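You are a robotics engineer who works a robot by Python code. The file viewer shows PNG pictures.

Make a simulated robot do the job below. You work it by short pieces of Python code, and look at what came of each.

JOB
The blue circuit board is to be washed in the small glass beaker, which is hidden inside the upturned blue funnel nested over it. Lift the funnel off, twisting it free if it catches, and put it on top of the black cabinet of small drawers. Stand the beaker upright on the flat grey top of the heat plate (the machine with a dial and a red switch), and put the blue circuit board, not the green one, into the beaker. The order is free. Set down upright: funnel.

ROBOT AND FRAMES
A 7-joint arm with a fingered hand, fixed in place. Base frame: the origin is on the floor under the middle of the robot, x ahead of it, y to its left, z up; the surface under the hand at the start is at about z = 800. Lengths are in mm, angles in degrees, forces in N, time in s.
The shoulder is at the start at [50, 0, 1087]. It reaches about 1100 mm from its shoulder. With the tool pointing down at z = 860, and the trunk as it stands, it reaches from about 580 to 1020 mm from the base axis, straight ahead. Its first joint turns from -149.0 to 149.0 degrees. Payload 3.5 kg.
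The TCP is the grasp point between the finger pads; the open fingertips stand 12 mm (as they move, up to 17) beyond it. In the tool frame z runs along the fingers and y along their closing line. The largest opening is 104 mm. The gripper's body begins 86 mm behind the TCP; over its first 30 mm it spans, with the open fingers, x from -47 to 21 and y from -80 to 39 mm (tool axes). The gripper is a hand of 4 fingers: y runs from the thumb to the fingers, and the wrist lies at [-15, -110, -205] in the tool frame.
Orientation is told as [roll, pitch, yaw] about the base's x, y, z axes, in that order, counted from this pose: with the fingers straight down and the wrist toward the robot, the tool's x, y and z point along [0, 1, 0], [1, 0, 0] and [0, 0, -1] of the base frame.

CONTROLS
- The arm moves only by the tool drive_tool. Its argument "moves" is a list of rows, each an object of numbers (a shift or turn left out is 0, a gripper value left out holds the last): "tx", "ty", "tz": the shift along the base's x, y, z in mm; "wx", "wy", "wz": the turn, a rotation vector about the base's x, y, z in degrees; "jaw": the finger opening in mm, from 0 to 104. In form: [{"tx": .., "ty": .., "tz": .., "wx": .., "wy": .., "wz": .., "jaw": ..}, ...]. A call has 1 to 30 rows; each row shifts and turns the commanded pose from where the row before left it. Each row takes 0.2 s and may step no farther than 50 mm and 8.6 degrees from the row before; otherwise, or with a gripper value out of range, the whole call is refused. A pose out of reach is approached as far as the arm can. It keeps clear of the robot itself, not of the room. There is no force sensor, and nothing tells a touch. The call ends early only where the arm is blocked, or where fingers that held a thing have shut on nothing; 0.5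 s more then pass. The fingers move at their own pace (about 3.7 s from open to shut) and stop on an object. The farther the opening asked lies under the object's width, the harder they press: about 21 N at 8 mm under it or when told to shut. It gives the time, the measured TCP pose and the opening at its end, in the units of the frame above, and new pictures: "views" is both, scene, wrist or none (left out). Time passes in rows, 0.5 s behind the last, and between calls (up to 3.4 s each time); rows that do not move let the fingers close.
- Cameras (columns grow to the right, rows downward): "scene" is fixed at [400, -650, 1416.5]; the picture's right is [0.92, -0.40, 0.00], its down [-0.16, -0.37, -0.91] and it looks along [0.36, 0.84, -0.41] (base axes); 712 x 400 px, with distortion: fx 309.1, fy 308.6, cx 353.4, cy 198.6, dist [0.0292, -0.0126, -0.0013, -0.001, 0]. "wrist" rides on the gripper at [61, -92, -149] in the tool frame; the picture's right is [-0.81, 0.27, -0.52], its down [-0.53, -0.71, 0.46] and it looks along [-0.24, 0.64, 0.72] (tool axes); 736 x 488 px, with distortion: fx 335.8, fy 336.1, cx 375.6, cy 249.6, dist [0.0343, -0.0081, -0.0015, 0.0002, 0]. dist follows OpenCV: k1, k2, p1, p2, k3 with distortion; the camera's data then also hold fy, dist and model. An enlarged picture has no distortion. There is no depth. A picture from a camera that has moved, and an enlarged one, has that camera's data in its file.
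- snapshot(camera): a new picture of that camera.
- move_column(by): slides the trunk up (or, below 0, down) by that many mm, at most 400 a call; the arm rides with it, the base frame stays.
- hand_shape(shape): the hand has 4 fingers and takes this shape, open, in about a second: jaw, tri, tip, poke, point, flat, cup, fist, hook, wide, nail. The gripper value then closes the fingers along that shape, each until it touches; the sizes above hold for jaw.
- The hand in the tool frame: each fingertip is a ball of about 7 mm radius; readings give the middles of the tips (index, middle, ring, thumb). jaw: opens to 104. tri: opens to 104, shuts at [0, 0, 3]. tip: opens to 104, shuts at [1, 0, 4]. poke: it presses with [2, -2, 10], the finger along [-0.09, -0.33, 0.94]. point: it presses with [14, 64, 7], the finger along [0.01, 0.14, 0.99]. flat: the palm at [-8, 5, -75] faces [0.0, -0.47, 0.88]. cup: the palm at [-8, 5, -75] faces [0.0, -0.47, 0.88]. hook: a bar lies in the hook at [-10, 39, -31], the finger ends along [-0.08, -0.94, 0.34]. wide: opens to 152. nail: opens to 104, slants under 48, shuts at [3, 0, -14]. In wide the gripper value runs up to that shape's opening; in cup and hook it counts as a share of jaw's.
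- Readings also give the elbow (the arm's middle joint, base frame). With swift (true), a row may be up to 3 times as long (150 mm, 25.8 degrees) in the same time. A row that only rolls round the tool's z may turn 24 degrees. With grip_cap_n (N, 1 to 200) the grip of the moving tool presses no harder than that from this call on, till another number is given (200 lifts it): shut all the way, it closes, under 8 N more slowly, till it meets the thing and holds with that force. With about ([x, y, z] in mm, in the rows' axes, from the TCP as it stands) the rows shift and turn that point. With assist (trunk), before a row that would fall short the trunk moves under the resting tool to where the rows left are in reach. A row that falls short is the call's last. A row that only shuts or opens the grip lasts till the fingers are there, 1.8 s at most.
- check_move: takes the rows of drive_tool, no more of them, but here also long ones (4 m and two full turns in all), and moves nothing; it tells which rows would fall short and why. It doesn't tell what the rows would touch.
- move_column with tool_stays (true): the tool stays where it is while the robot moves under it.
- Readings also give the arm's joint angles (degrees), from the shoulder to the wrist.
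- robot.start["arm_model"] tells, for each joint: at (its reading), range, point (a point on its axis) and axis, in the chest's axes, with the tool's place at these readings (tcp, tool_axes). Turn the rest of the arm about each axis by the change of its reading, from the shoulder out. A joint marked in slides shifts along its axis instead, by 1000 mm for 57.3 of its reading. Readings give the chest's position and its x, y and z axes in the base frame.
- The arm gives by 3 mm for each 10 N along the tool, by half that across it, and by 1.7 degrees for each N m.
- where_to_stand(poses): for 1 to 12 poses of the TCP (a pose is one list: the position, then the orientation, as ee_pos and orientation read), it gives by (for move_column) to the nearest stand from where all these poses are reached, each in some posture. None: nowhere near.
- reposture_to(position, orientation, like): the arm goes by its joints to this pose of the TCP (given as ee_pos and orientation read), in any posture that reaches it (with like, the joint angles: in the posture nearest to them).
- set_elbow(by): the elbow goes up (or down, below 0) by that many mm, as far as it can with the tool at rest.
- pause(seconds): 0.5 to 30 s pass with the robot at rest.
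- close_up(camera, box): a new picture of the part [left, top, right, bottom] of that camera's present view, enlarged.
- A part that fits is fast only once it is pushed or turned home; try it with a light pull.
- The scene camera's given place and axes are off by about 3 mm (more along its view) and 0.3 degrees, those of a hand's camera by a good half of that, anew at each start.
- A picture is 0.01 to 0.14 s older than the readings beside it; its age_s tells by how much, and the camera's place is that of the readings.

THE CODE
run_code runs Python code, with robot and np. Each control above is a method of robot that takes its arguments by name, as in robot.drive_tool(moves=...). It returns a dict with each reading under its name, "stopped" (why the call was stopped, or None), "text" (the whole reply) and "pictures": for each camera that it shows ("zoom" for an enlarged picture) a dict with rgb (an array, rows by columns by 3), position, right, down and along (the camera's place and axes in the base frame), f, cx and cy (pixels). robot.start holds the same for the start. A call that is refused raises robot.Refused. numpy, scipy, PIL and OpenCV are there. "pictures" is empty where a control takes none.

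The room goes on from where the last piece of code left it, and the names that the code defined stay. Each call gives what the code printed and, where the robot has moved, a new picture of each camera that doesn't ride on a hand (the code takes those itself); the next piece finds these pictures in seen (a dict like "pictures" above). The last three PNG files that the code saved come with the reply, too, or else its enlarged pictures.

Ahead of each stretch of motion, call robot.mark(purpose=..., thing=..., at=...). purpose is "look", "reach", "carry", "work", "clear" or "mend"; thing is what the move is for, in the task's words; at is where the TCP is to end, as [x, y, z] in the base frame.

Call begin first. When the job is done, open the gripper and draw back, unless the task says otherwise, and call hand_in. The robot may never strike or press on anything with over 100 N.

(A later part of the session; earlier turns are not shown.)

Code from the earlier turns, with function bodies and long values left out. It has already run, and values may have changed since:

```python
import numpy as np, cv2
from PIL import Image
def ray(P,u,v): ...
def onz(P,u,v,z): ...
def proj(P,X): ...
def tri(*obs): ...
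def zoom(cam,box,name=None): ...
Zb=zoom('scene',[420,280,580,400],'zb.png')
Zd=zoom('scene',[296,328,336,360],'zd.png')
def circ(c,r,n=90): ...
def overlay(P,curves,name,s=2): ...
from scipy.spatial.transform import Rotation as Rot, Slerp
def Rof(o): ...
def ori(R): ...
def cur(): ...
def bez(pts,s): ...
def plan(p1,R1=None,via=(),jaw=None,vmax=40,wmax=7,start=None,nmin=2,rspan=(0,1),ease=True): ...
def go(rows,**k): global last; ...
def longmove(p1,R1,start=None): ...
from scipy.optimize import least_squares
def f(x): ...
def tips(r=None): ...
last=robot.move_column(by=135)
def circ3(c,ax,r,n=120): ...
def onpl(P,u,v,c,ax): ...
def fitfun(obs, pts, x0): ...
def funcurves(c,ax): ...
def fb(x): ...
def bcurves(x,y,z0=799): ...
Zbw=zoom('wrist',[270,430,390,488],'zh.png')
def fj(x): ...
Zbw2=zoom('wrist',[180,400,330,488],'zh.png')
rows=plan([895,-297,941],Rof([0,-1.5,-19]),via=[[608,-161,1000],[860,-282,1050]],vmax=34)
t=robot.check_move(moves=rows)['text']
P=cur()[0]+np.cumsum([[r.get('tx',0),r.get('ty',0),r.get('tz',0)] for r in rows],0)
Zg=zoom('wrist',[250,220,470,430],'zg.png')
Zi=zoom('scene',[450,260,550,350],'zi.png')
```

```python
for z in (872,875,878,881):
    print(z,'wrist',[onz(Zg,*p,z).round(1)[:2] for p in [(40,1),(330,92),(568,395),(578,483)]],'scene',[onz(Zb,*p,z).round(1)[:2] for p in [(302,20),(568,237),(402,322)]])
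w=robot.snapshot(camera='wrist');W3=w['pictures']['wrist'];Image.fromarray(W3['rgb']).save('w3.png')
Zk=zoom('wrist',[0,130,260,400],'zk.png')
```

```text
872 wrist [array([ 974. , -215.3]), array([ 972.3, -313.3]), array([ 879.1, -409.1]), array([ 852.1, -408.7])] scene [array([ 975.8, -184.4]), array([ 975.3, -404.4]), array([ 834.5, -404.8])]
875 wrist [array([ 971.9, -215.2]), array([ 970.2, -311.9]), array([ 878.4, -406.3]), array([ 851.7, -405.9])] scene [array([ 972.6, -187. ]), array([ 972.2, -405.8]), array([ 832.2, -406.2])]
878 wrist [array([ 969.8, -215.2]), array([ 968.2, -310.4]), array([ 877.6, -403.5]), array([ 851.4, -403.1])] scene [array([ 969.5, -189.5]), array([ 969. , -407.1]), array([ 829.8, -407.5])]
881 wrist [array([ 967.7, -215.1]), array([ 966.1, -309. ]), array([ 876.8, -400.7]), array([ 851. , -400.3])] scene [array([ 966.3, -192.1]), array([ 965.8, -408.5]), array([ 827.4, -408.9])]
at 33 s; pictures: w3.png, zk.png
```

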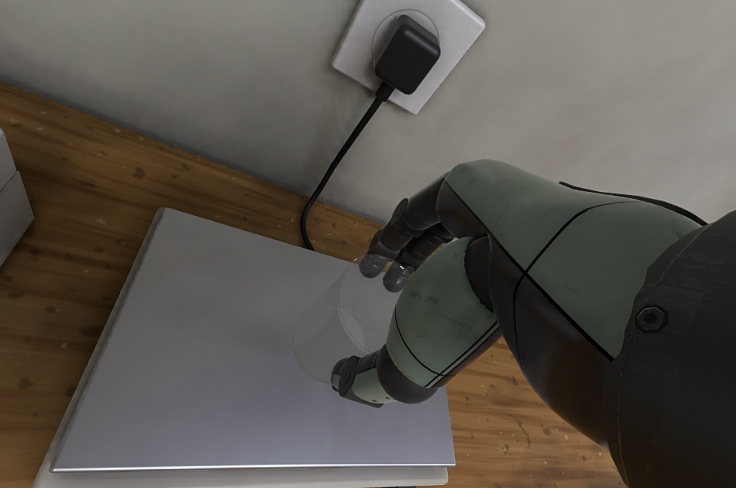

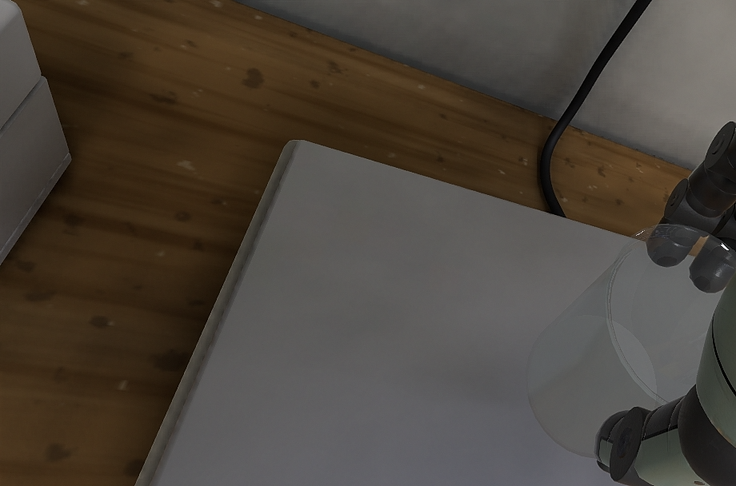

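```python
r=go([dict(tz=-3.5),dict(tz=-4.5),dict(tz=-3),dict(tz=-1.8)])
Zg5=zoom('wrist',[250,220,470,430],'zg.png')
Zi5=zoom('scene',[450,260,550,350],'zi.png')
```

```text
4 rows; clock: 34.4
ee_pos: [895.6, -299.5, 929.3]
orientation: [-0.1, -1.8, -18.9]
width: 48.4
shape: tri
fingertips: [[9.1, 30.8, 4.6], [-8.6, 30.4, 4.1], [-25.5, -3.4, -64.6], [0.1, -33.1, 3.6]]
joint angles: [20.6, 83.5, 11.1, 11.1, 1.4, -44.8, -2.4]
elbow: [690.9, -239.8, 1144.2]
joints allow a turn about the tool's z of: [80.0, -60.0]
trunk travel left (down, up): [-707.0, 3.0]
chest position: [-0.1, -0.5, 1219.8]
chest axes: [[1.0, 0.0, 0.0001], [0.0, 1.0, 0.0], [-0.0001, 0.0, 1.0]]
at 34 s; pictures: scene, zg.png, zi.png
```

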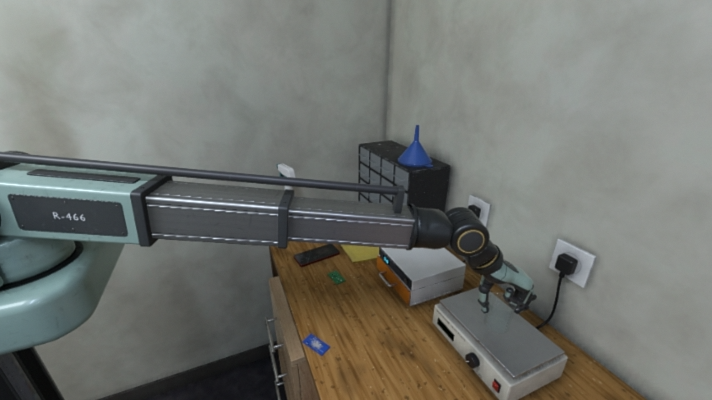

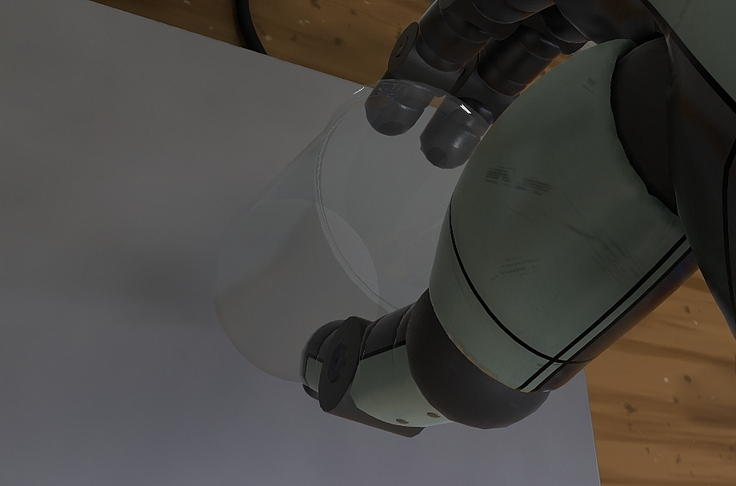

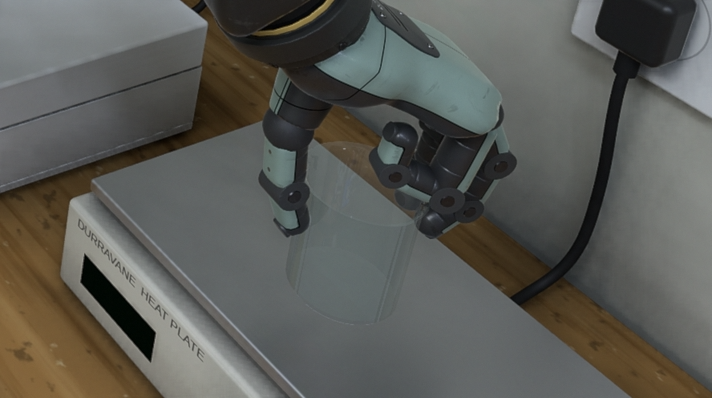

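```python
robot.mark(purpose='clear',thing='small glass beaker',at=[880,-293,992])
rows=[dict(jaw=78)]+plan([880,-293,992],Rof([0,-1.5,-16]),via=[[895.6,-299.5,965],[895.6,-299.5,985]],jaw=90,vmax=26)
r=go(rows)
Zg6=zoom('wrist',[220,250,470,450],'zg.png')
Zi6=zoom('scene',[465,270,535,340],'zi.png')
```

```text
5 rows; clock: 37.1
ee_pos: [881.5, -293.7, 990.7]
orientation: [0.1, -1.6, -16.4]
width: 88.5
shape: tri
fingertips: [[8.9, 52.0, 4.5], [-7.8, 52.0, 3.5], [-25.2, -7.2, -56.3], [-0.3, -53.5, 2.6]]
joint angles: [21.0, 88.0, 10.5, 10.5, 3.7, -49.7, -6.2]
elbow: [675.6, -241.7, 1197.1]
joints allow a turn about the tool's z of: [90.0, -70.0]
trunk travel left (down, up): [-707.0, 3.0]
chest position: [-0.1, -0.5, 1219.7]
chest axes: [[1.0, 0.0, 0.0001], [0.0, 1.0, 0.0], [-0.0001, 0.0, 1.0]]
at 37 s; pictures: scene, zg.png, zi.png
```

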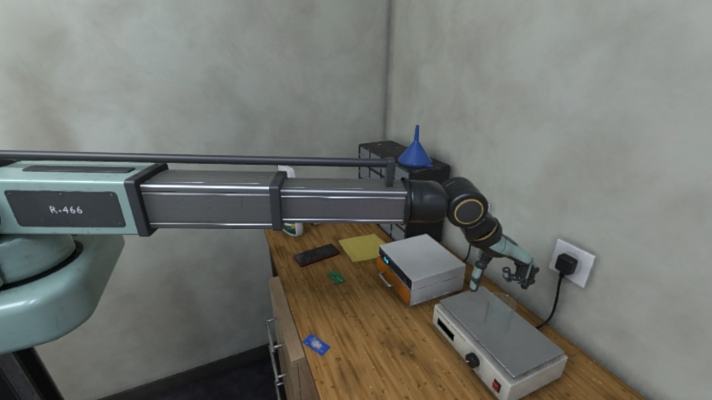

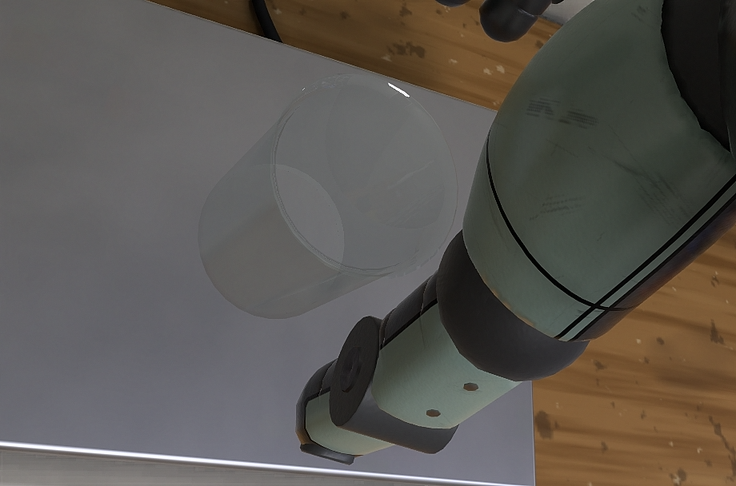

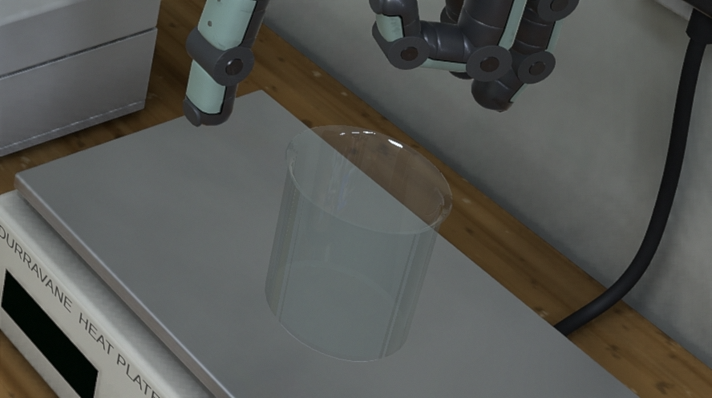

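```python
def fj(x):
    e=[np.linalg.norm(onz(Zi6,*p,x[2])[:2]-x[:2])-x[3] for p in [(286,160),(452,200),(345,125),(395,234),(330,218),(415,150)]]
    e+=[np.linalg.norm(onz(Zg6,*p,x[2])[:2]-x[:2])-x[3] for p in [(350,73),(458,195),(271,165),(370,277),(295,235),(430,115),(300,92)]]
    return e
s=least_squares(fj,[896,-299,943,28.8]);print(s.x,s.fun.round(1)); BK=s.x.copy()
M=robot.start['arm_model']
def fk(q,chest=np.array([0,0,1219.6])):
    p=np.array(M['tcp'],float);R=np.array(M['tool_axes'],float).T
    for i in range(6,-1,-1):
        d=q[i]-M['at'][i];a=np.array(M['axis'][i]);o=np.array(M['point'][i])
        if M['slides'][i]: p=p+a*d*1000/57.3
        else:
            Q=Rot.from_rotvec(a*np.radians(d)).as_matrix();p=o+Q@(p-o);R=Q@R
    return p+chest,R
def ik(p,R,q0):
    def full(x): return [x[0],x[1],x[2],x[2],x[3],x[4],x[5]]
    def f(x):
        pp,RR=fk(full(x));return np.r_[pp-p,300*Rot.from_matrix(RR@R.T).as_rotvec()]
    s=least_squares(f,[q0[0],q0[1],q0[2],q0[4],q0[5],q0[6]]);return np.array(full(s.x))
def sim(rows,start,q):
    p,R=start;out=[]
    for r in rows:
        p=p+[r.get('tx',0),r.get('ty',0),r.get('tz',0)];R=Rot.from_rotvec(np.radians([r.get('wx',0),r.get('wy',0),r.get('wz',0)])).as_matrix()@R
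        q=ik(p,R,q);out.append(np.r_[p,q])
    return np.array(out)
np.set_printoptions(suppress=True,linewidth=150)
print(fk(last['joint angles'])[0],last['ee_pos'])
pg=np.array([540,-143.5,805]);Rg=Rof([0,0,29.5])
qg=ik(pg,Rg,last['joint angles']);print('grasp',qg.round(1))
for yaw in (10,0,-10,-20):
    rows=plan([896,-290,985],Rof([-72,0,yaw]),via=[[540,-143,950],[800,-260,1080]],start=(pg,Rg))
    o=sim(rows,(pg,Rg),qg);print(yaw,len(rows),o[-1].round(1),'min|J6|',np.abs(o[:,8]).min().round(),'max step',np.abs(np.diff(o[:,3:],axis=0)).max(0).round(1))
Zd2=zoom('scene',[296,328,336,360],'zd.png')
```

```text
[ 897.00269582 -300.52311224  944.90563625   29.0995614 ] [-1.5  0.6  0.6 -0.3  1.   1.  -0.4 -0.4 -0.1  0.2  0.7 -0.9 -0.4]
[ 880.42364255 -293.2789901   990.72368329] [881.5, -293.7, 990.7]
grasp [ 27.7  65.2   2.8   2.8  40.7 -50.8 -79.6]
10 15 [ 896.  -290.   985.     9.8   77.6    9.5    9.5  -82.9  -31.    11.5] min|J6| 30.0 max step [ 2.2  4.1  1.1  1.1 14.5  2.5 11.4]
0 15 [ 896.  -290.   985.     7.7   78.    10.3   10.3  -81.9  -42.8   13.4] min|J6| 39.0 max step [ 2.5  4.2  1.2  1.2 11.2  2.6  8.2]
-10 15 [ 896.  -290.   985.     6.2   78.5   11.2   11.2  -80.6  -54.    15. ] min|J6| 43.0 max step [ 2.8  4.3  1.3  1.3 10.6  2.5  9.2]
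-20 15 [ 896.  -290.   985.     5.2   79.    12.2   12.2  -79.3  -64.7   16.7] min|J6| 44.0 max step [ 3.   4.4  1.4  1.4 11.5  3.2 10.8]
at 37 s; pictures: zd.png
```

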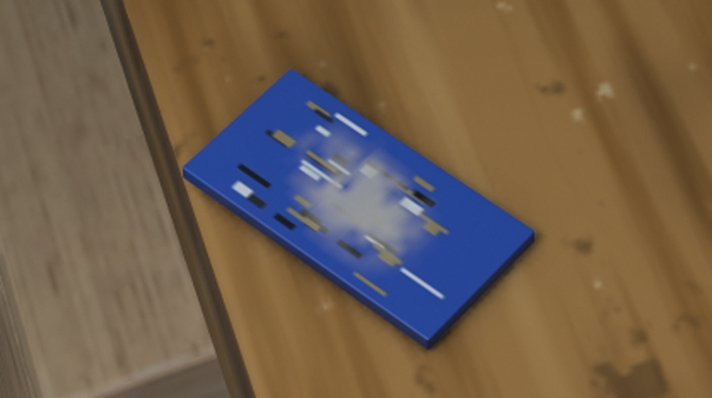

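```python
robot.mark(purpose='reach',thing='blue circuit board',at=[539.5,-143,810])
last=robot.hand_shape(shape='nail'); print(last['fingertips'])
rows=plan([539.5,-143,836],Rof([0,0,29.5]),via=[[700,-215,1030],[540,-143,980]],jaw=41,vmax=44,rspan=(0,0.9))
t=robot.check_move(moves=rows)['text'];print(t)
if t.startswith('every'):
    r=go(rows)
Zg=zoom('wrist',[220,230,440,420],'zg.png')
Zi=zoom('scene',[290,310,350,365],'zi.png')
print(tips())
```

```text
[[0.2, 57.1, 2.6], [-8.7, -3.3, -43.0], [-25.2, -7.2, -56.3], [0.6, -58.6, 2.3]]
every row is in reach
fingertips at the last pose, as now bent (base frame): [[587.0, -113.0, 833.0], [541.0, -150.0, 879.0], [545.0, -166.0, 892.0], [487.0, -170.0, 834.0]]
13 rows; clock: 41.1
ee_pos: [538.4, -141.3, 837.2]
orientation: [0.1, -0.1, 29.4]
width: 41.2
shape: nail
fingertips: [[1.1, 26.7, -14.5], [-9.0, -4.5, -47.5], [-25.2, -7.2, -56.3], [1.3, -27.6, -15.6]]
joint angles: [27.6, 68.4, 2.5, 2.5, 39.3, -53.3, -76.9]
elbow: [368.5, -167.7, 1078.2]
joints allow a turn about the tool's z of: [40.0, -120.0]
trunk travel left (down, up): [-707.0, 3.0]
chest position: [-0.3, 0.1, 1220.1]
chest axes: [[1.0, 0.0, 0.0005], [0.0, 1.0, -0.0001], [-0.0005, 0.0001, 1.0]]
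[[ 561.11175253 -127.2690291   851.74847596]
 [ 538.86616599 -151.46288613  884.6762934 ]
 [ 544.46072285 -166.92286287  893.44327993]
 [ 513.70600337 -153.7534352   852.75405034]]
at 41 s; pictures: scene, zg.png, zi.png
```

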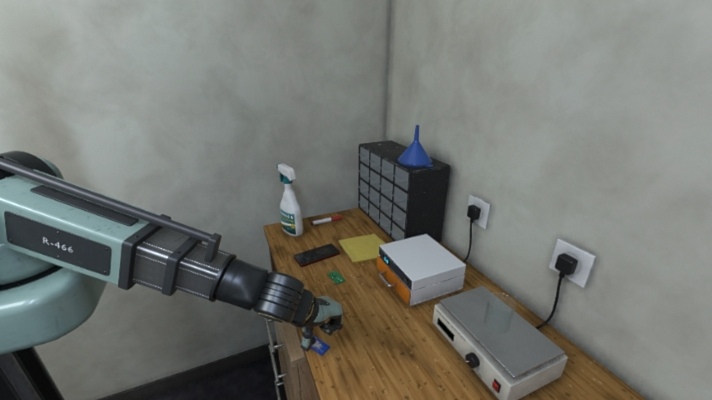

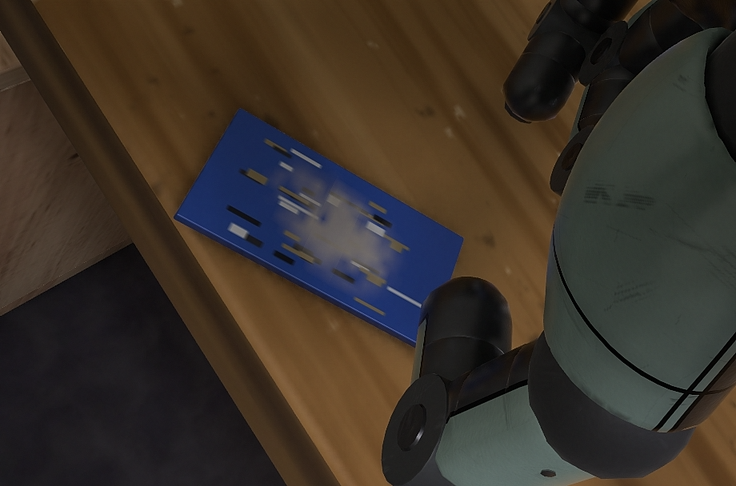

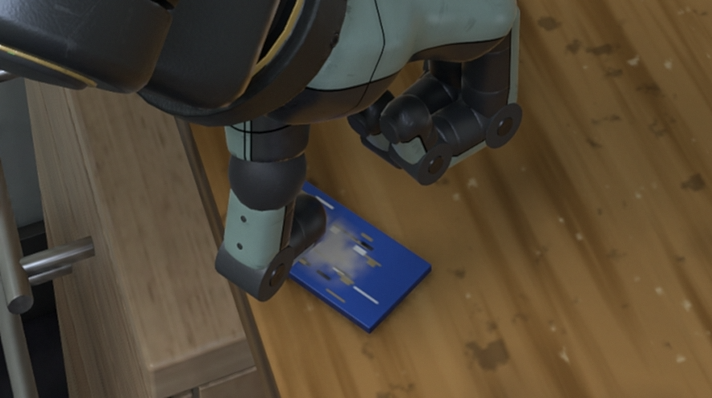

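```python
for a,b in [((175,215),(183,169)),((240,109),(290,69)),((463,238),(535,233))]:
    print(tri((Zg,*a),(Zd,*b)),onz(Zg,*a,802.5).round(1))
print(onz(Zg,415,342,802.5).round(1), tri((Zg,463,238),(Zbw2,547,166),(Zbw,528,265)))
Zn=zoom('wrist',[320,235,420,385],'zn.png')
overlay(Zn,[[t] for t in tips()],'zn.png',1)
Zm=zoom('scene',[297,318,345,356],'zm.png')
overlay(Zm,[[t] for t in tips()],'zm.png',1)
p,R=cur()
C=np.array([onz(Zg,*a,802.5) for a in [(175,215),(240,109),(463,238),(415,342)]]);print(((C-p)@R).round(1))
```

```text
(array([ 502.6, -102.3,  796.7]), [0.6, 0.6]) [ 499.8 -103.5  802.5]
(array([528.7, -87.6, 797.3]), [0.2, 0.2]) [525.8 -88.9 802.5]
(array([ 560.3, -144.5,  798.6]), [0.0, 0.0]) [ 557.5 -144.2  802.5]
[ 530.2 -156.2  802.5] (array([ 557.2, -144.5,  803.8]), [0.6, 0.4, 0.9])
[[ 51.9 -15.2  34.8]
 [ 51.7  14.7  34.8]
 [-12.   15.2  34.7]
 [ -9.  -14.5  34.7]]
at 41 s; pictures: zn.png, zm.png
```

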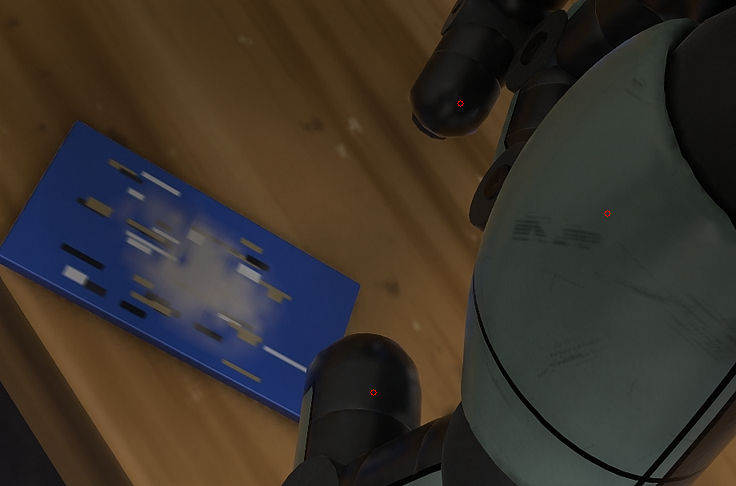

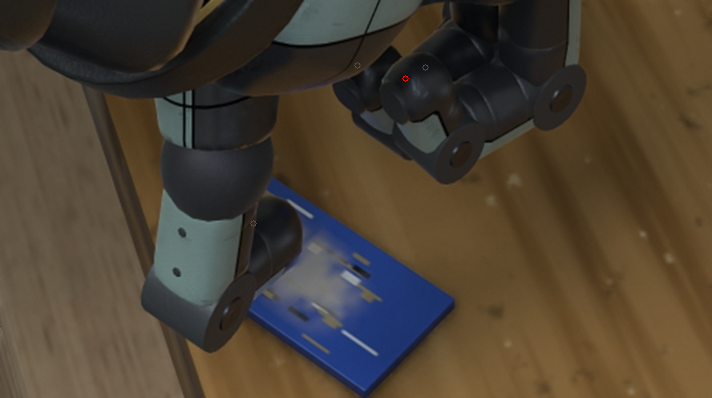

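```python
robot.mark(purpose='reach',thing='blue circuit board',at=[539,-141,793])
r=go([dict(tz=-6,tx=.2),dict(tz=-13,tx=.3,ty=.2),dict(tz=-12),dict(tz=-7),dict(tz=-4),dict(tz=-2)])
Zg=zoom('wrist',[260,230,420,390],'zg.png')
Zi=zoom('scene',[290,322,345,366],'zi.png')
print(tips())
```

```text
6 rows; clock: 42.8
ee_pos: [539.9, -140.7, 794.1]
orientation: [0.1, -0.2, 29.4]
width: 41.3
shape: nail
fingertips: [[1.1, 26.7, -14.5], [-9.0, -4.5, -47.5], [-25.2, -7.2, -56.3], [1.3, -27.6, -15.6]]
joint angles: [27.6, 63.8, 3.0, 3.0, 41.8, -49.8, -80.7]
elbow: [370.2, -166.0, 1040.9]
joints allow a turn about the tool's z of: [40.0, -120.0]
trunk travel left (down, up): [-707.0, 3.0]
chest position: [-0.5, 0.2, 1220.1]
chest axes: [[1.0, 0.0, 0.0007], [0.0, 1.0, -0.0002], [-0.0007, 0.0002, 1.0]]
[[ 562.58959539 -126.68151401  808.69500982]
 [ 540.29398179 -150.90355983  841.56822248]
 [ 545.87521158 -166.37104599  850.33045655]
 [ 515.18238925 -153.16674107  809.60580813]]
at 43 s; pictures: scene, zg.png, zi.png
```

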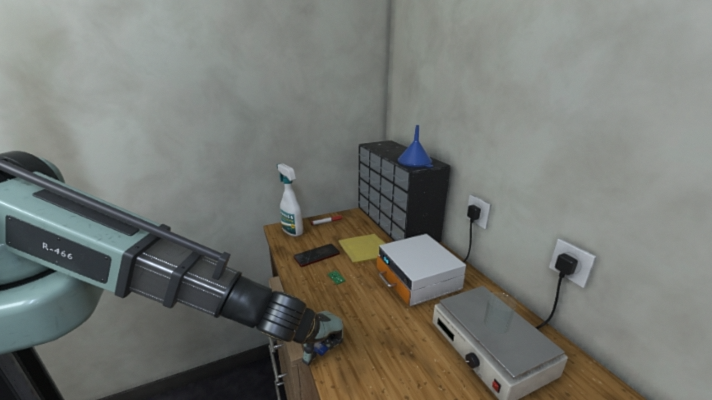

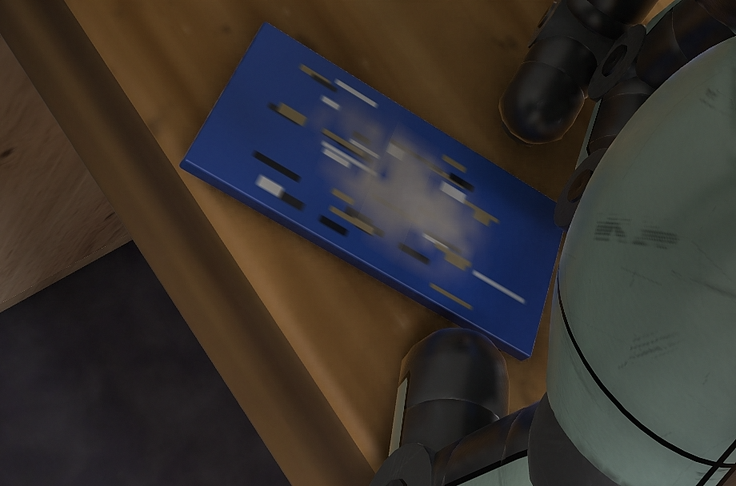

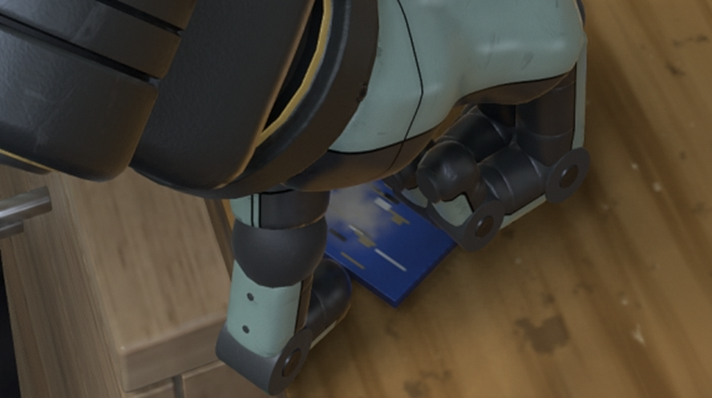

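```python
Zn2=zoom('wrist',[320,235,420,385])
a=np.clip(Zn['rgb'][:,250:600].astype(float)*2,0,255).astype(np.uint8);b=np.clip(Zn2['rgb'][:,250:600].astype(float)*2,0,255).astype(np.uint8)
Image.fromarray(cv2.resize(np.hstack([a,b]),None,fx=2,fy=2,interpolation=cv2.INTER_CUBIC)).save('cmp.png')
p,R=cur()
for z in (800,802.5,805):
    C=np.array([onz(Zg,*a,z) for a in [(180,163),(266,22),(531,356)]]);print(z,C.round(1).tolist(),((C-p)@R).round(1).tolist())
```

```text
800 [[501.2, -103.4, 800.0], [528.6, -88.4, 800.0], [534.8, -160.1, 800.0]] [[51.5, -15.4, -5.9], [51.1, 15.9, -5.8], [-14.3, -14.0, -6.0]]
802.5 [[499.9, -103.9, 802.5], [526.8, -89.2, 802.5], [532.9, -159.6, 802.5]] [[51.7, -16.7, -8.4], [51.3, 14.0, -8.3], [-13.0, -15.3, -8.5]]
805 [[498.7, -104.4, 805.0], [525.1, -89.9, 805.0], [531.1, -159.1, 805.0]] [[51.8, -18.1, -10.9], [51.5, 12.1, -10.8], [-11.7, -16.7, -11.0]]
at 43 s; pictures: cmp.png
```

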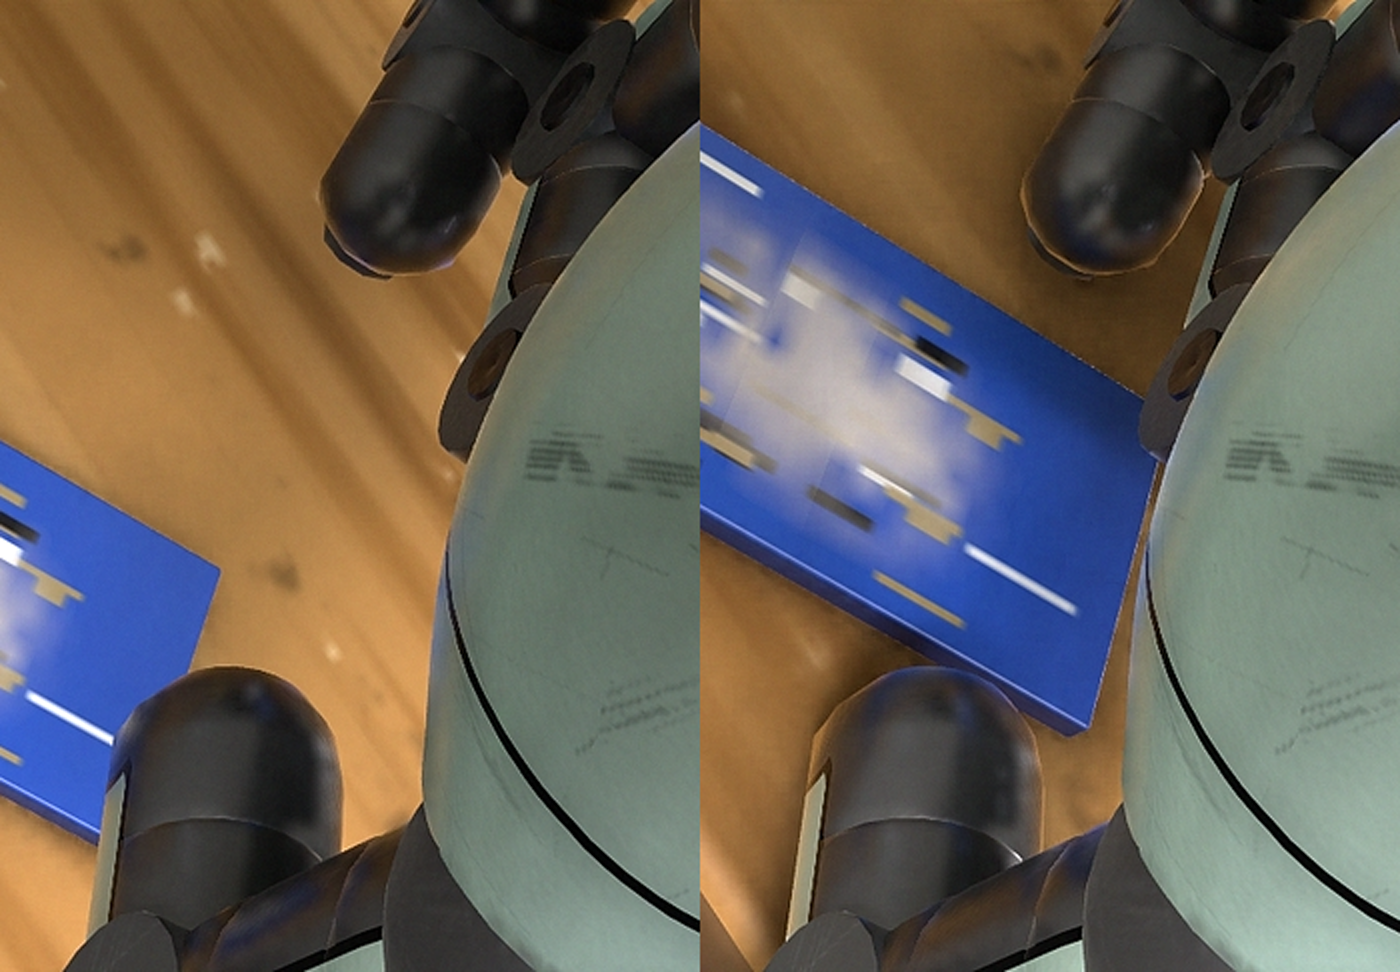

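```python
r=go([dict(tz=-1.6),dict(jaw=0)],grip_cap_n=5)
Zg=zoom('wrist',[260,230,420,390],'zg.png')
Zi=zoom('scene',[290,322,345,366],'zi.png')
print(tips())
```

```text
2 rows; clock: 44.8
ee_pos: [538.3, -141.5, 792.8]
orientation: [0.1, 0.0, 29.4]
width: 25.4
shape: nail
fingertips: [[2.2, 18.3, -14.0], [-9.5, -3.7, -53.4], [-25.1, -7.7, -60.8], [2.5, -21.6, -14.5]]
joint angles: [27.7, 63.8, 3.0, 3.0, 41.6, -49.9, -80.6]
elbow: [370.2, -166.0, 1040.9]
joints allow a turn about the tool's z of: [40.0, -120.0]
trunk travel left (down, up): [-707.0, 3.0]
chest position: [-0.6, 1.3, 1220.0]
chest axes: [[1.0, 0.0, 0.001], [0.0, 1.0, -0.0002], [-0.001, 0.0002, 1.0]]
[[ 553.17522117 -130.6210816   806.8038184 ]
 [ 539.78583995 -151.67406008  846.18333805]
 [ 543.96541183 -167.23984195  853.55609965]
 [ 518.26694759 -149.9475379   807.30434124]]
at 45 s; pictures: scene, zg.png, zi.png
```

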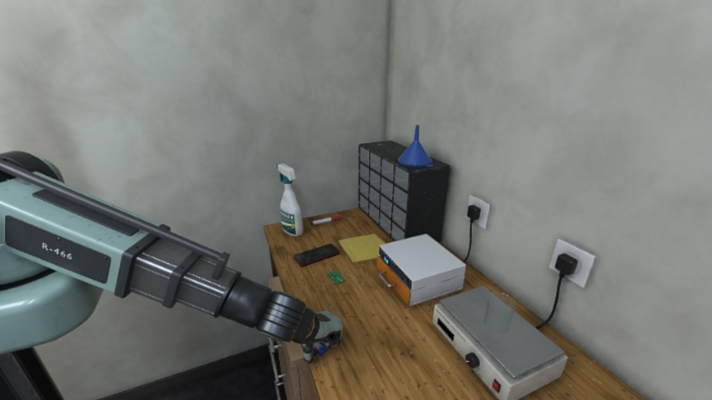

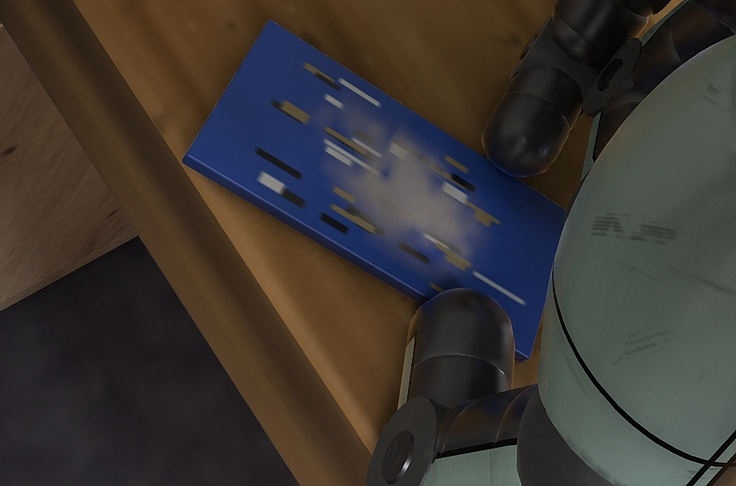

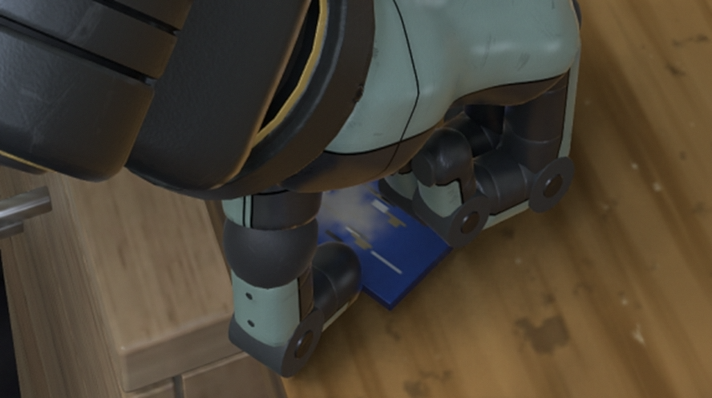

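```python
robot.mark(purpose='carry',thing='blue circuit board',at=[897,-300,962])
r=go([dict(tz=4),dict(tz=8),dict(tz=8),dict(tz=8)])
Zg7=zoom('wrist',[260,230,420,390],'zg.png')
Zi7=zoom('scene',[285,312,350,366],'zi.png')
print(tips())
```

```text
4 rows; clock: 46.2
ee_pos: [538.8, -140.5, 819.4]
orientation: [0.1, 0.0, 29.4]
width: 23.9
shape: nail
fingertips: [[3.9, 19.2, -12.9], [-9.1, -3.2, -57.4], [-25.1, -5.0, -63.6], [2.3, -20.7, -14.6]]
joint angles: [27.5, 66.5, 2.6, 2.6, 40.1, -51.8, -78.3]
elbow: [367.9, -164.5, 1063.6]
joints allow a turn about the tool's z of: [40.0, -120.0]
trunk travel left (down, up): [-707.0, 3.0]
chest position: [-1.2, -0.7, 1218.9]
chest axes: [[1.0, 0.0, 0.0005], [0.0, 1.0, -0.0001], [-0.0005, 0.0001, 1.0]]
[[ 553.62383602 -127.69653439  832.30678713]
 [ 540.5285128  -150.08620543  876.78403009]
 [ 546.82008813 -164.91865937  882.95609539]
 [ 519.6493063  -148.68011908  834.00399202]]
at 46 s; pictures: scene, zg.png, zi.png
```

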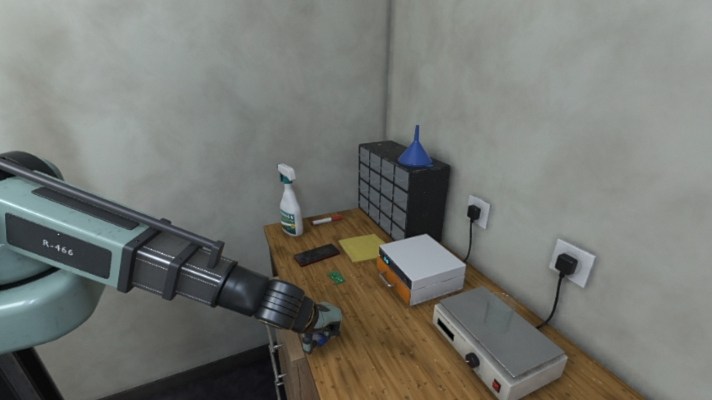

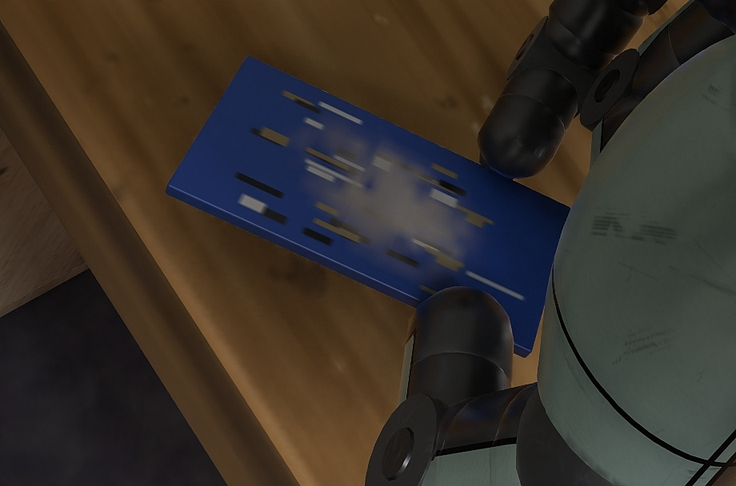

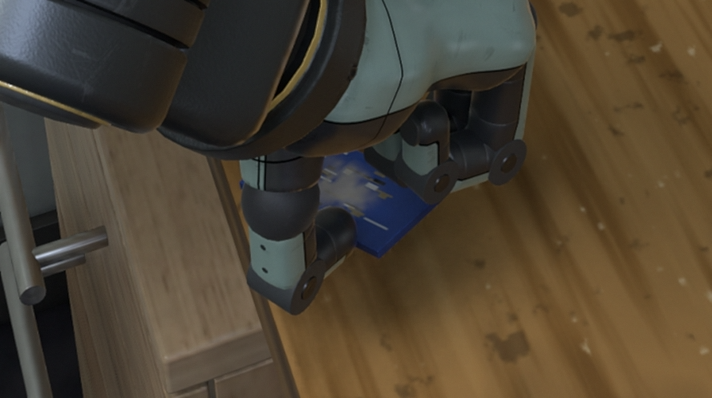

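```python
# board features from the picture with the board flat (Zg), in a board frame
fa=[(183,160),(271,19),(525,357),(338,80),(380,103),(474,273),(523,302),(271,182),(256,150),(455,193)]
F=np.array([onz(Zg,*a,802.5) for a in fa])
ex=F[0]-F[2];Lb=np.linalg.norm(ex);ex/=Lb;ez=np.array([0,0,-1.]);ey=np.cross(ez,ex)
Wb=(F[1]-F[0])@ey;cb=F[2]+ex*Lb/2+ey*Wb/2
FB=(F-cb)@np.array([ex,ey,ez]).T;print(Lb,Wb)
def fitboard(obs,x0=None):
    p,R=cur()
    def world(x,X): return p+(x[:3]+X@Rot.from_rotvec(x[3:]).as_matrix().T)@R.T
    def f(x):
        e=[]
        for P,idx,uv in obs: e+=list((proj(P,world(x,FB[idx]))-np.array(uv)).ravel())
        g=x[:3]+Rot.from_rotvec(x[3:]).apply([-16,0,0]); e.append(1.0*(g[2]+9))
        return e
    s=least_squares(f,[19,0,-8,0,-0.15,0] if x0 is None else x0,x_scale=[1,1,1,.02,.02,.02]);x=s.x
    print('centre in tool',x[:3].round(1),'rot',np.degrees(x[3:]).round(1),'rms',np.sqrt(np.mean(s.fun**2)).round(2))
    return x,world(x,np.array([[Lb/2,-Wb/2,0],[Lb/2,Wb/2,0],[-Lb/2,Wb/2,0],[-Lb/2,-Wb/2,0],[Lb/2,-Wb/2,0]]))
xb,Cw=fitboard([(Zg7,list(range(10)),[(166,189),(248,55),(526,353),(319,103),(361,122),(468,273),(522,297),(251,203),(236,175),(444,197)])]);print(Cw.round(1))
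```

```text
63.86802978272191 31.15254923896789
centre in tool [21.5 -0.3 -2.8] rot [  1.8 -12.    0.1] rms 1.16
[[ 499.  -102.3  816.1]
 [ 526.2  -87.1  815.2]
 [ 557.  -141.5  828.3]
 [ 529.8 -156.7  829.3]
 [ 499.  -102.3  816.1]]
at 46 s; pictures: none, as the robot has not moved
```

```python
Rins=Rof([-64,0,0])
mid=xb[:3]+Rot.from_rotvec(xb[3:]).apply([14,0,0])
pin=np.array([896.5,-300,0])-Rins@mid; pin[2]=954; print(pin)
robot.mark(purpose='carry',thing='blue circuit board',at=pin.round().tolist())
pre=pin+[0,-6,56]
rows=plan(pre,Rins,via=[[540,-143,960],[800,-275,1080]],vmax=30,wmax=5.5,rspan=(0.03,0.9))
t=robot.check_move(moves=rows)['text'];print(t)
print(sim(rows,cur(),last['joint angles']).round())
if t.startswith('every'):
    r=go(rows,views='wrist')
    W4=r['pictures']['wrist'];Image.fromarray(W4['rgb']).save('w4.png')
Zg8=zoom('wrist',[260,230,420,390],'zg.png')
Zi8=zoom('scene',[465,250,545,340],'zi.png')
```

```text
[ 896.78811816 -315.31410417  954.        ]
every row is in reach
fingertips at the last pose, as now bent (base frame): [[916.0, -309.0, 1012.0], [894.0, -274.0, 1042.0], [892.0, -275.0, 1059.0], [876.0, -307.0, 1014.0]]
[[ 539. -141.  825.   27.   67.    3.    3.   40.  -52.  -78.]
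 [ 541. -142.  842.   27.   69.    2.    2.   38.  -52.  -76.]
 [ 550. -147.  868.   25.   72.    2.    2.   33.  -50.  -71.]
 [ 562. -153.  893.   24.   75.    2.    2.   28.  -48.  -66.]
 [ 578. -162.  914.   22.   78.    2.    2.   22.  -47.  -61.]
 [ 597. -171.  934.   20.   80.    2.    2.   15.  -45.  -56.]
 [ 616. -181.  952.   19.   82.    2.    2.    9.  -44.  -51.]
 [ 637. -192.  967.   17.   84.    3.    3.    2.  -43.  -46.]
 [ 659. -203.  981.   16.   85.    3.    3.   -5.  -42.  -40.]
 [ 682. -214.  994.   15.   86.    4.    4.  -12.  -41.  -35.]
 [ 705. -226. 1004.   14.   86.    4.    4.  -20.  -40.  -30.]
 [ 729. -238. 1014.   13.   86.    5.    5.  -27.  -40.  -25.]
 [ 754. -251. 1021.   12.   86.    6.    6.  -35.  -39.  -20.]
 [ 778. -263. 1027.   11.   86.    6.    6.  -43.  -39.  -14.]
 [ 804. -276. 1030.   11.   85.    7.    7.  -51.  -40.   -8.]
 [ 829. -288. 1030.   10.   84.    8.    8.  -59.  -40.   -3.]
 [ 854. -301. 1028.   10.   83.    9.    9.  -67.  -41.    3.]
 [ 879. -313. 1020.   11.   82.   10.   10.  -67.  -40.    3.]
 [ 892. -319. 1013.   11.   82.   10.   10.  -67.  -40.    4.]
 [ 897. -321. 1010.   11.   82.   10.   10.  -68.  -40.    4.]]
20 rows; clock: 50.5
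ee_pos: [897.4, -322.7, 1009.1]
orientation: [-64.0, 0.1, -0.1]
width: 24.4
shape: nail
fingertips: [[2.8, 19.2, -13.9], [-9.1, -3.2, -57.4], [-25.1, -5.0, -63.6], [1.9, -21.9, -14.4]]
joint angles: [11.1, 81.9, 10.3, 10.3, -67.1, -39.7, 3.6]
elbow: [691.2, -127.7, 1126.1]
joints allow a turn about the tool's z of: [90.0, -80.0]
trunk travel left (down, up): [-707.0, 3.0]
chest position: [-0.1, 0.2, 1220.0]
chest axes: [[1.0, 0.0, 0.0], [0.0, 1.0, -0.0001], [0.0, 0.0001, 1.0]]
at 51 s; pictures: scene, w4.png, zg.png, zi.png
```

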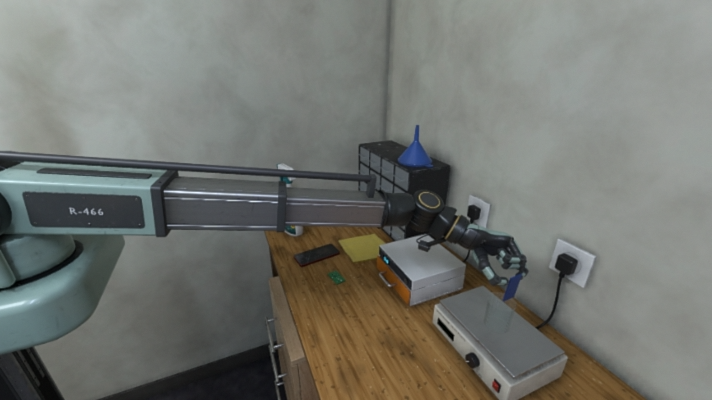

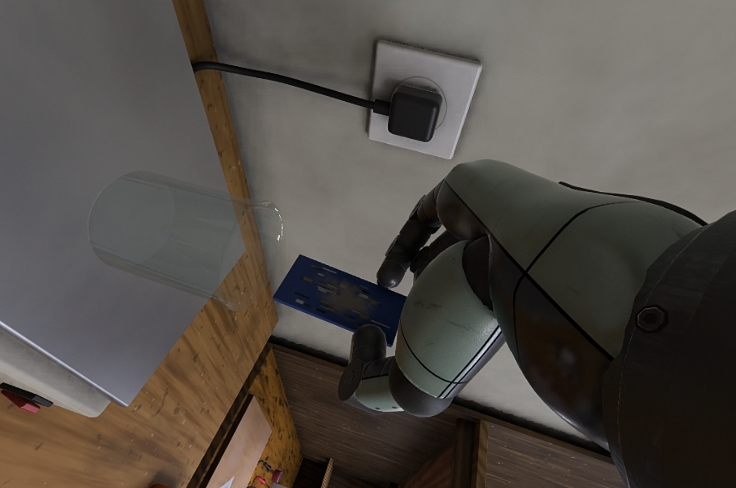

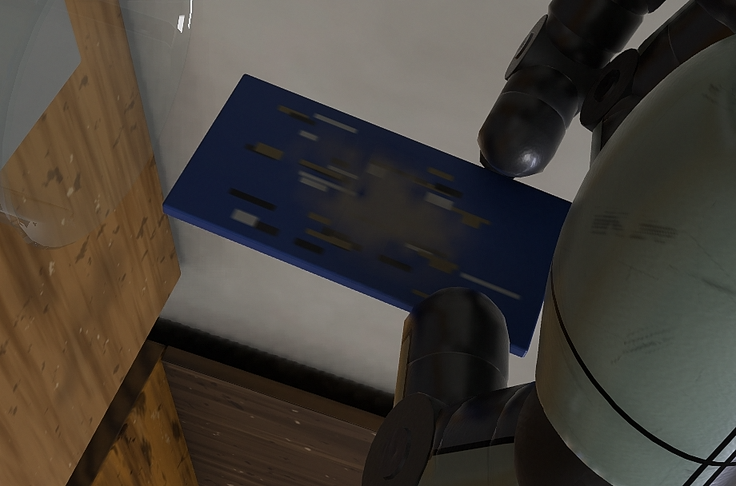

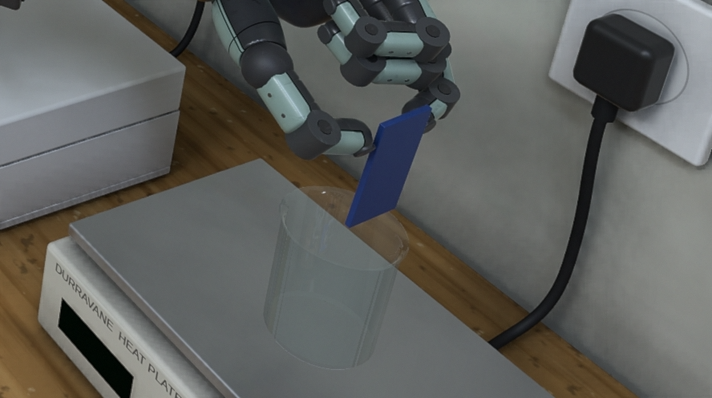

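```python
for a,b in [((163,208),(347,226)),((245,74),(394,208)),((524,353),(381,124))]:
    print(tri((Zg8,*a),(Zi8,*b)))
xb,Cw=fitboard([(Zg8,list(range(10)),[(163,205),(245,73),(526,350),(315,115),(357,131),(464,274),(519,297),(245,218),(231,190),(441,201)])],xb);print(Cw.round(1))
Zr=zoom('wrist',[70,150,320,330])
overlay(Zr,bcurves(896.5,-300,877.5),'ov1.png',1);overlay(Zi8,bcurves(897.5,-300,877.5)+[Cw],'ov2.png',1)
Image.fromarray(Zr['rgb']).save('zr.png')
print(tips())
```

```text
(array([ 884.9, -311.9,  959.1]), [0.0, 0.0])
(array([ 915.8, -311.6,  959.3]), [0.4, 0.4])
(array([ 882.6, -317.4, 1023.4]), [0.2, 0.2])
centre in tool [20.1  0.9 -1.9] rot [  0.3 -18.9   0.4] rms 1.32
[[ 882.9 -308.1  960.1]
 [ 914.  -308.3  960.2]
 [ 913.8 -316.2 1023.6]
 [ 882.6 -315.9 1023.5]
 [ 882.9 -308.1  960.1]]
[[ 916.63013117 -309.01286559 1012.64321986]
 [ 894.341282   -275.0929882  1042.44706392]
 [ 892.56861438 -276.53131177 1059.54878532]
 [ 875.53214649 -308.88627293 1013.7430515 ]]
at 51 s; pictures: ov1.png, ov2.png, zr.png
```

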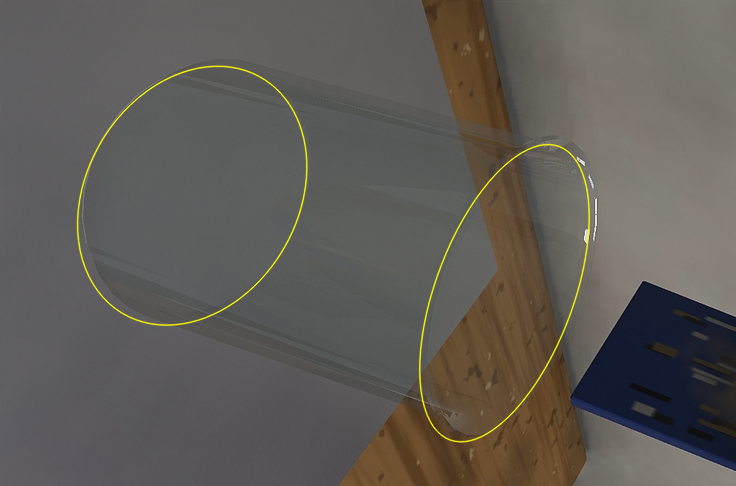

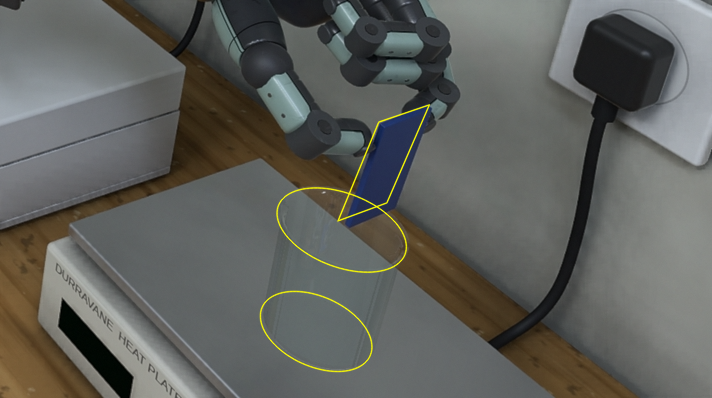

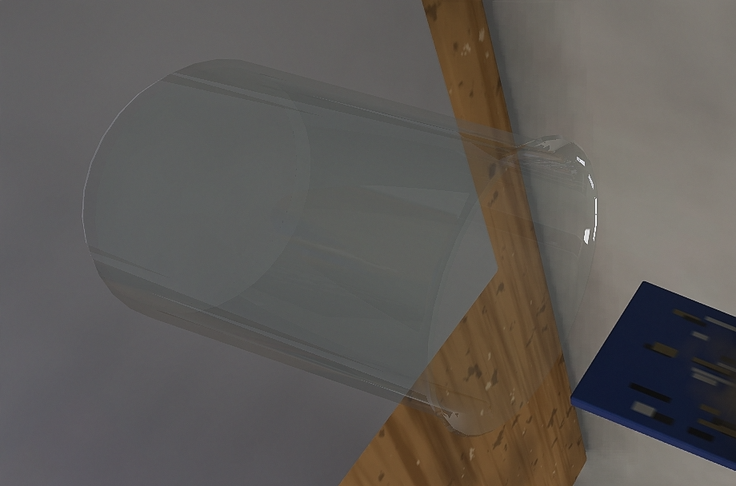

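```python
robot.mark(purpose='carry',thing='blue circuit board',at=[896,-309,952])
rows=plan([896,-309,952],None,via=[[896,-309.5,1004],[896,-309,995]],vmax=15)
print((cur()[0]+np.cumsum([[r.get('tx',0),r.get('ty',0),r.get('tz',0)] for r in rows],0)).round())
r=go(rows)
Zg9=zoom('wrist',[190,190,440,400],'zg.png')
Zi9=zoom('scene',[465,265,540,340],'zi.png')
print(tips())
```

```text
[[ 897. -320. 1008.]
 [ 896. -314. 1003.]
 [ 896. -310.  990.]
 [ 896. -309.  976.]
 [ 896. -309.  963.]
 [ 896. -309.  955.]
 [ 896. -309.  952.]]
7 rows; clock: 52.3
ee_pos: [896.7, -307.5, 951.3]
orientation: [-64.0, 0.0, 0.0]
width: 24.4
shape: nail
fingertips: [[2.8, 19.2, -13.9], [-9.1, -3.2, -57.4], [-25.1, -5.0, -63.6], [1.9, -21.9, -14.4]]
joint angles: [10.0, 77.7, 10.5, 10.5, -72.3, -39.1, 10.5]
elbow: [687.8, -111.4, 1080.2]
joints allow a turn about the tool's z of: [80.0, -80.0]
trunk travel left (down, up): [-707.0, 3.0]
chest position: [-0.1, 0.2, 1220.0]
chest axes: [[1.0, 0.0, 0.0], [0.0, 1.0, -0.0002], [0.0, 0.0002, 1.0]]
[[ 915.9        -293.77932355  954.87673561]
 [ 893.5        -259.89839918  984.64152965]
 [ 891.7        -261.33981444 1001.7401355 ]
 [ 874.8        -293.72446055  955.90483583]]
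at 52 s; pictures: scene, zg.png, zi.png
```

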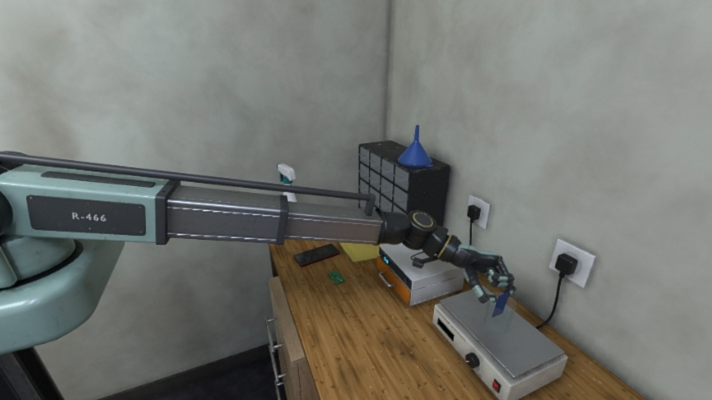

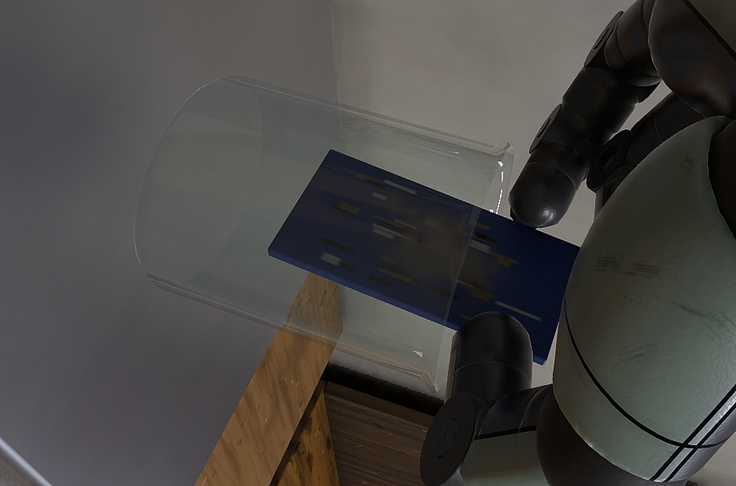

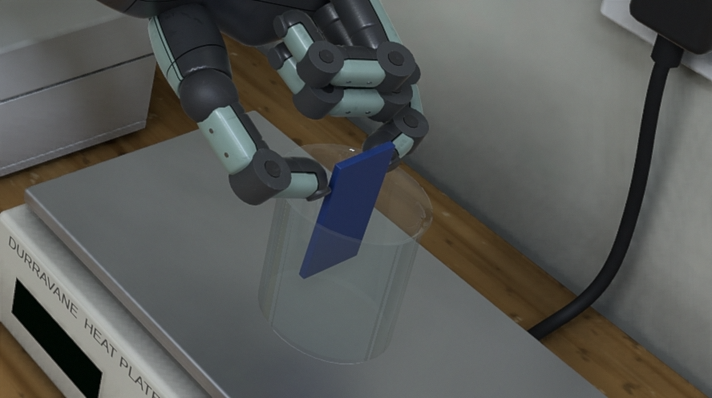

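```python
robot.mark(purpose='clear',thing='blue circuit board',at=[820,-240,1080])
r=go([dict(jaw=40)])
Zg9=zoom('wrist',[190,190,440,400],'zg.png')
Zi9=zoom('scene',[465,265,540,340],'zi.png')
```

```text
1 rows; clock: 53.5
ee_pos: [896.6, -307.6, 951.2]
orientation: [-64.0, 0.0, 0.0]
width: 40.3
shape: nail
fingertips: [[1.9, 27.0, -13.4], [-8.7, -3.9, -48.3], [-24.8, -7.5, -56.2], [1.8, -28.4, -15.0]]
joint angles: [10.0, 77.7, 10.5, 10.5, -72.3, -39.2, 10.5]
elbow: [687.8, -111.4, 1080.2]
joints allow a turn about the tool's z of: [80.0, -80.0]
trunk travel left (down, up): [-707.0, 3.0]
chest position: [-0.2, 0.2, 1220.0]
chest axes: [[1.0, 0.0, 0.0001], [0.0, 1.0, -0.0002], [-0.0001, 0.0002, 1.0]]
at 54 s; pictures: scene, zg.png, zi.png
```

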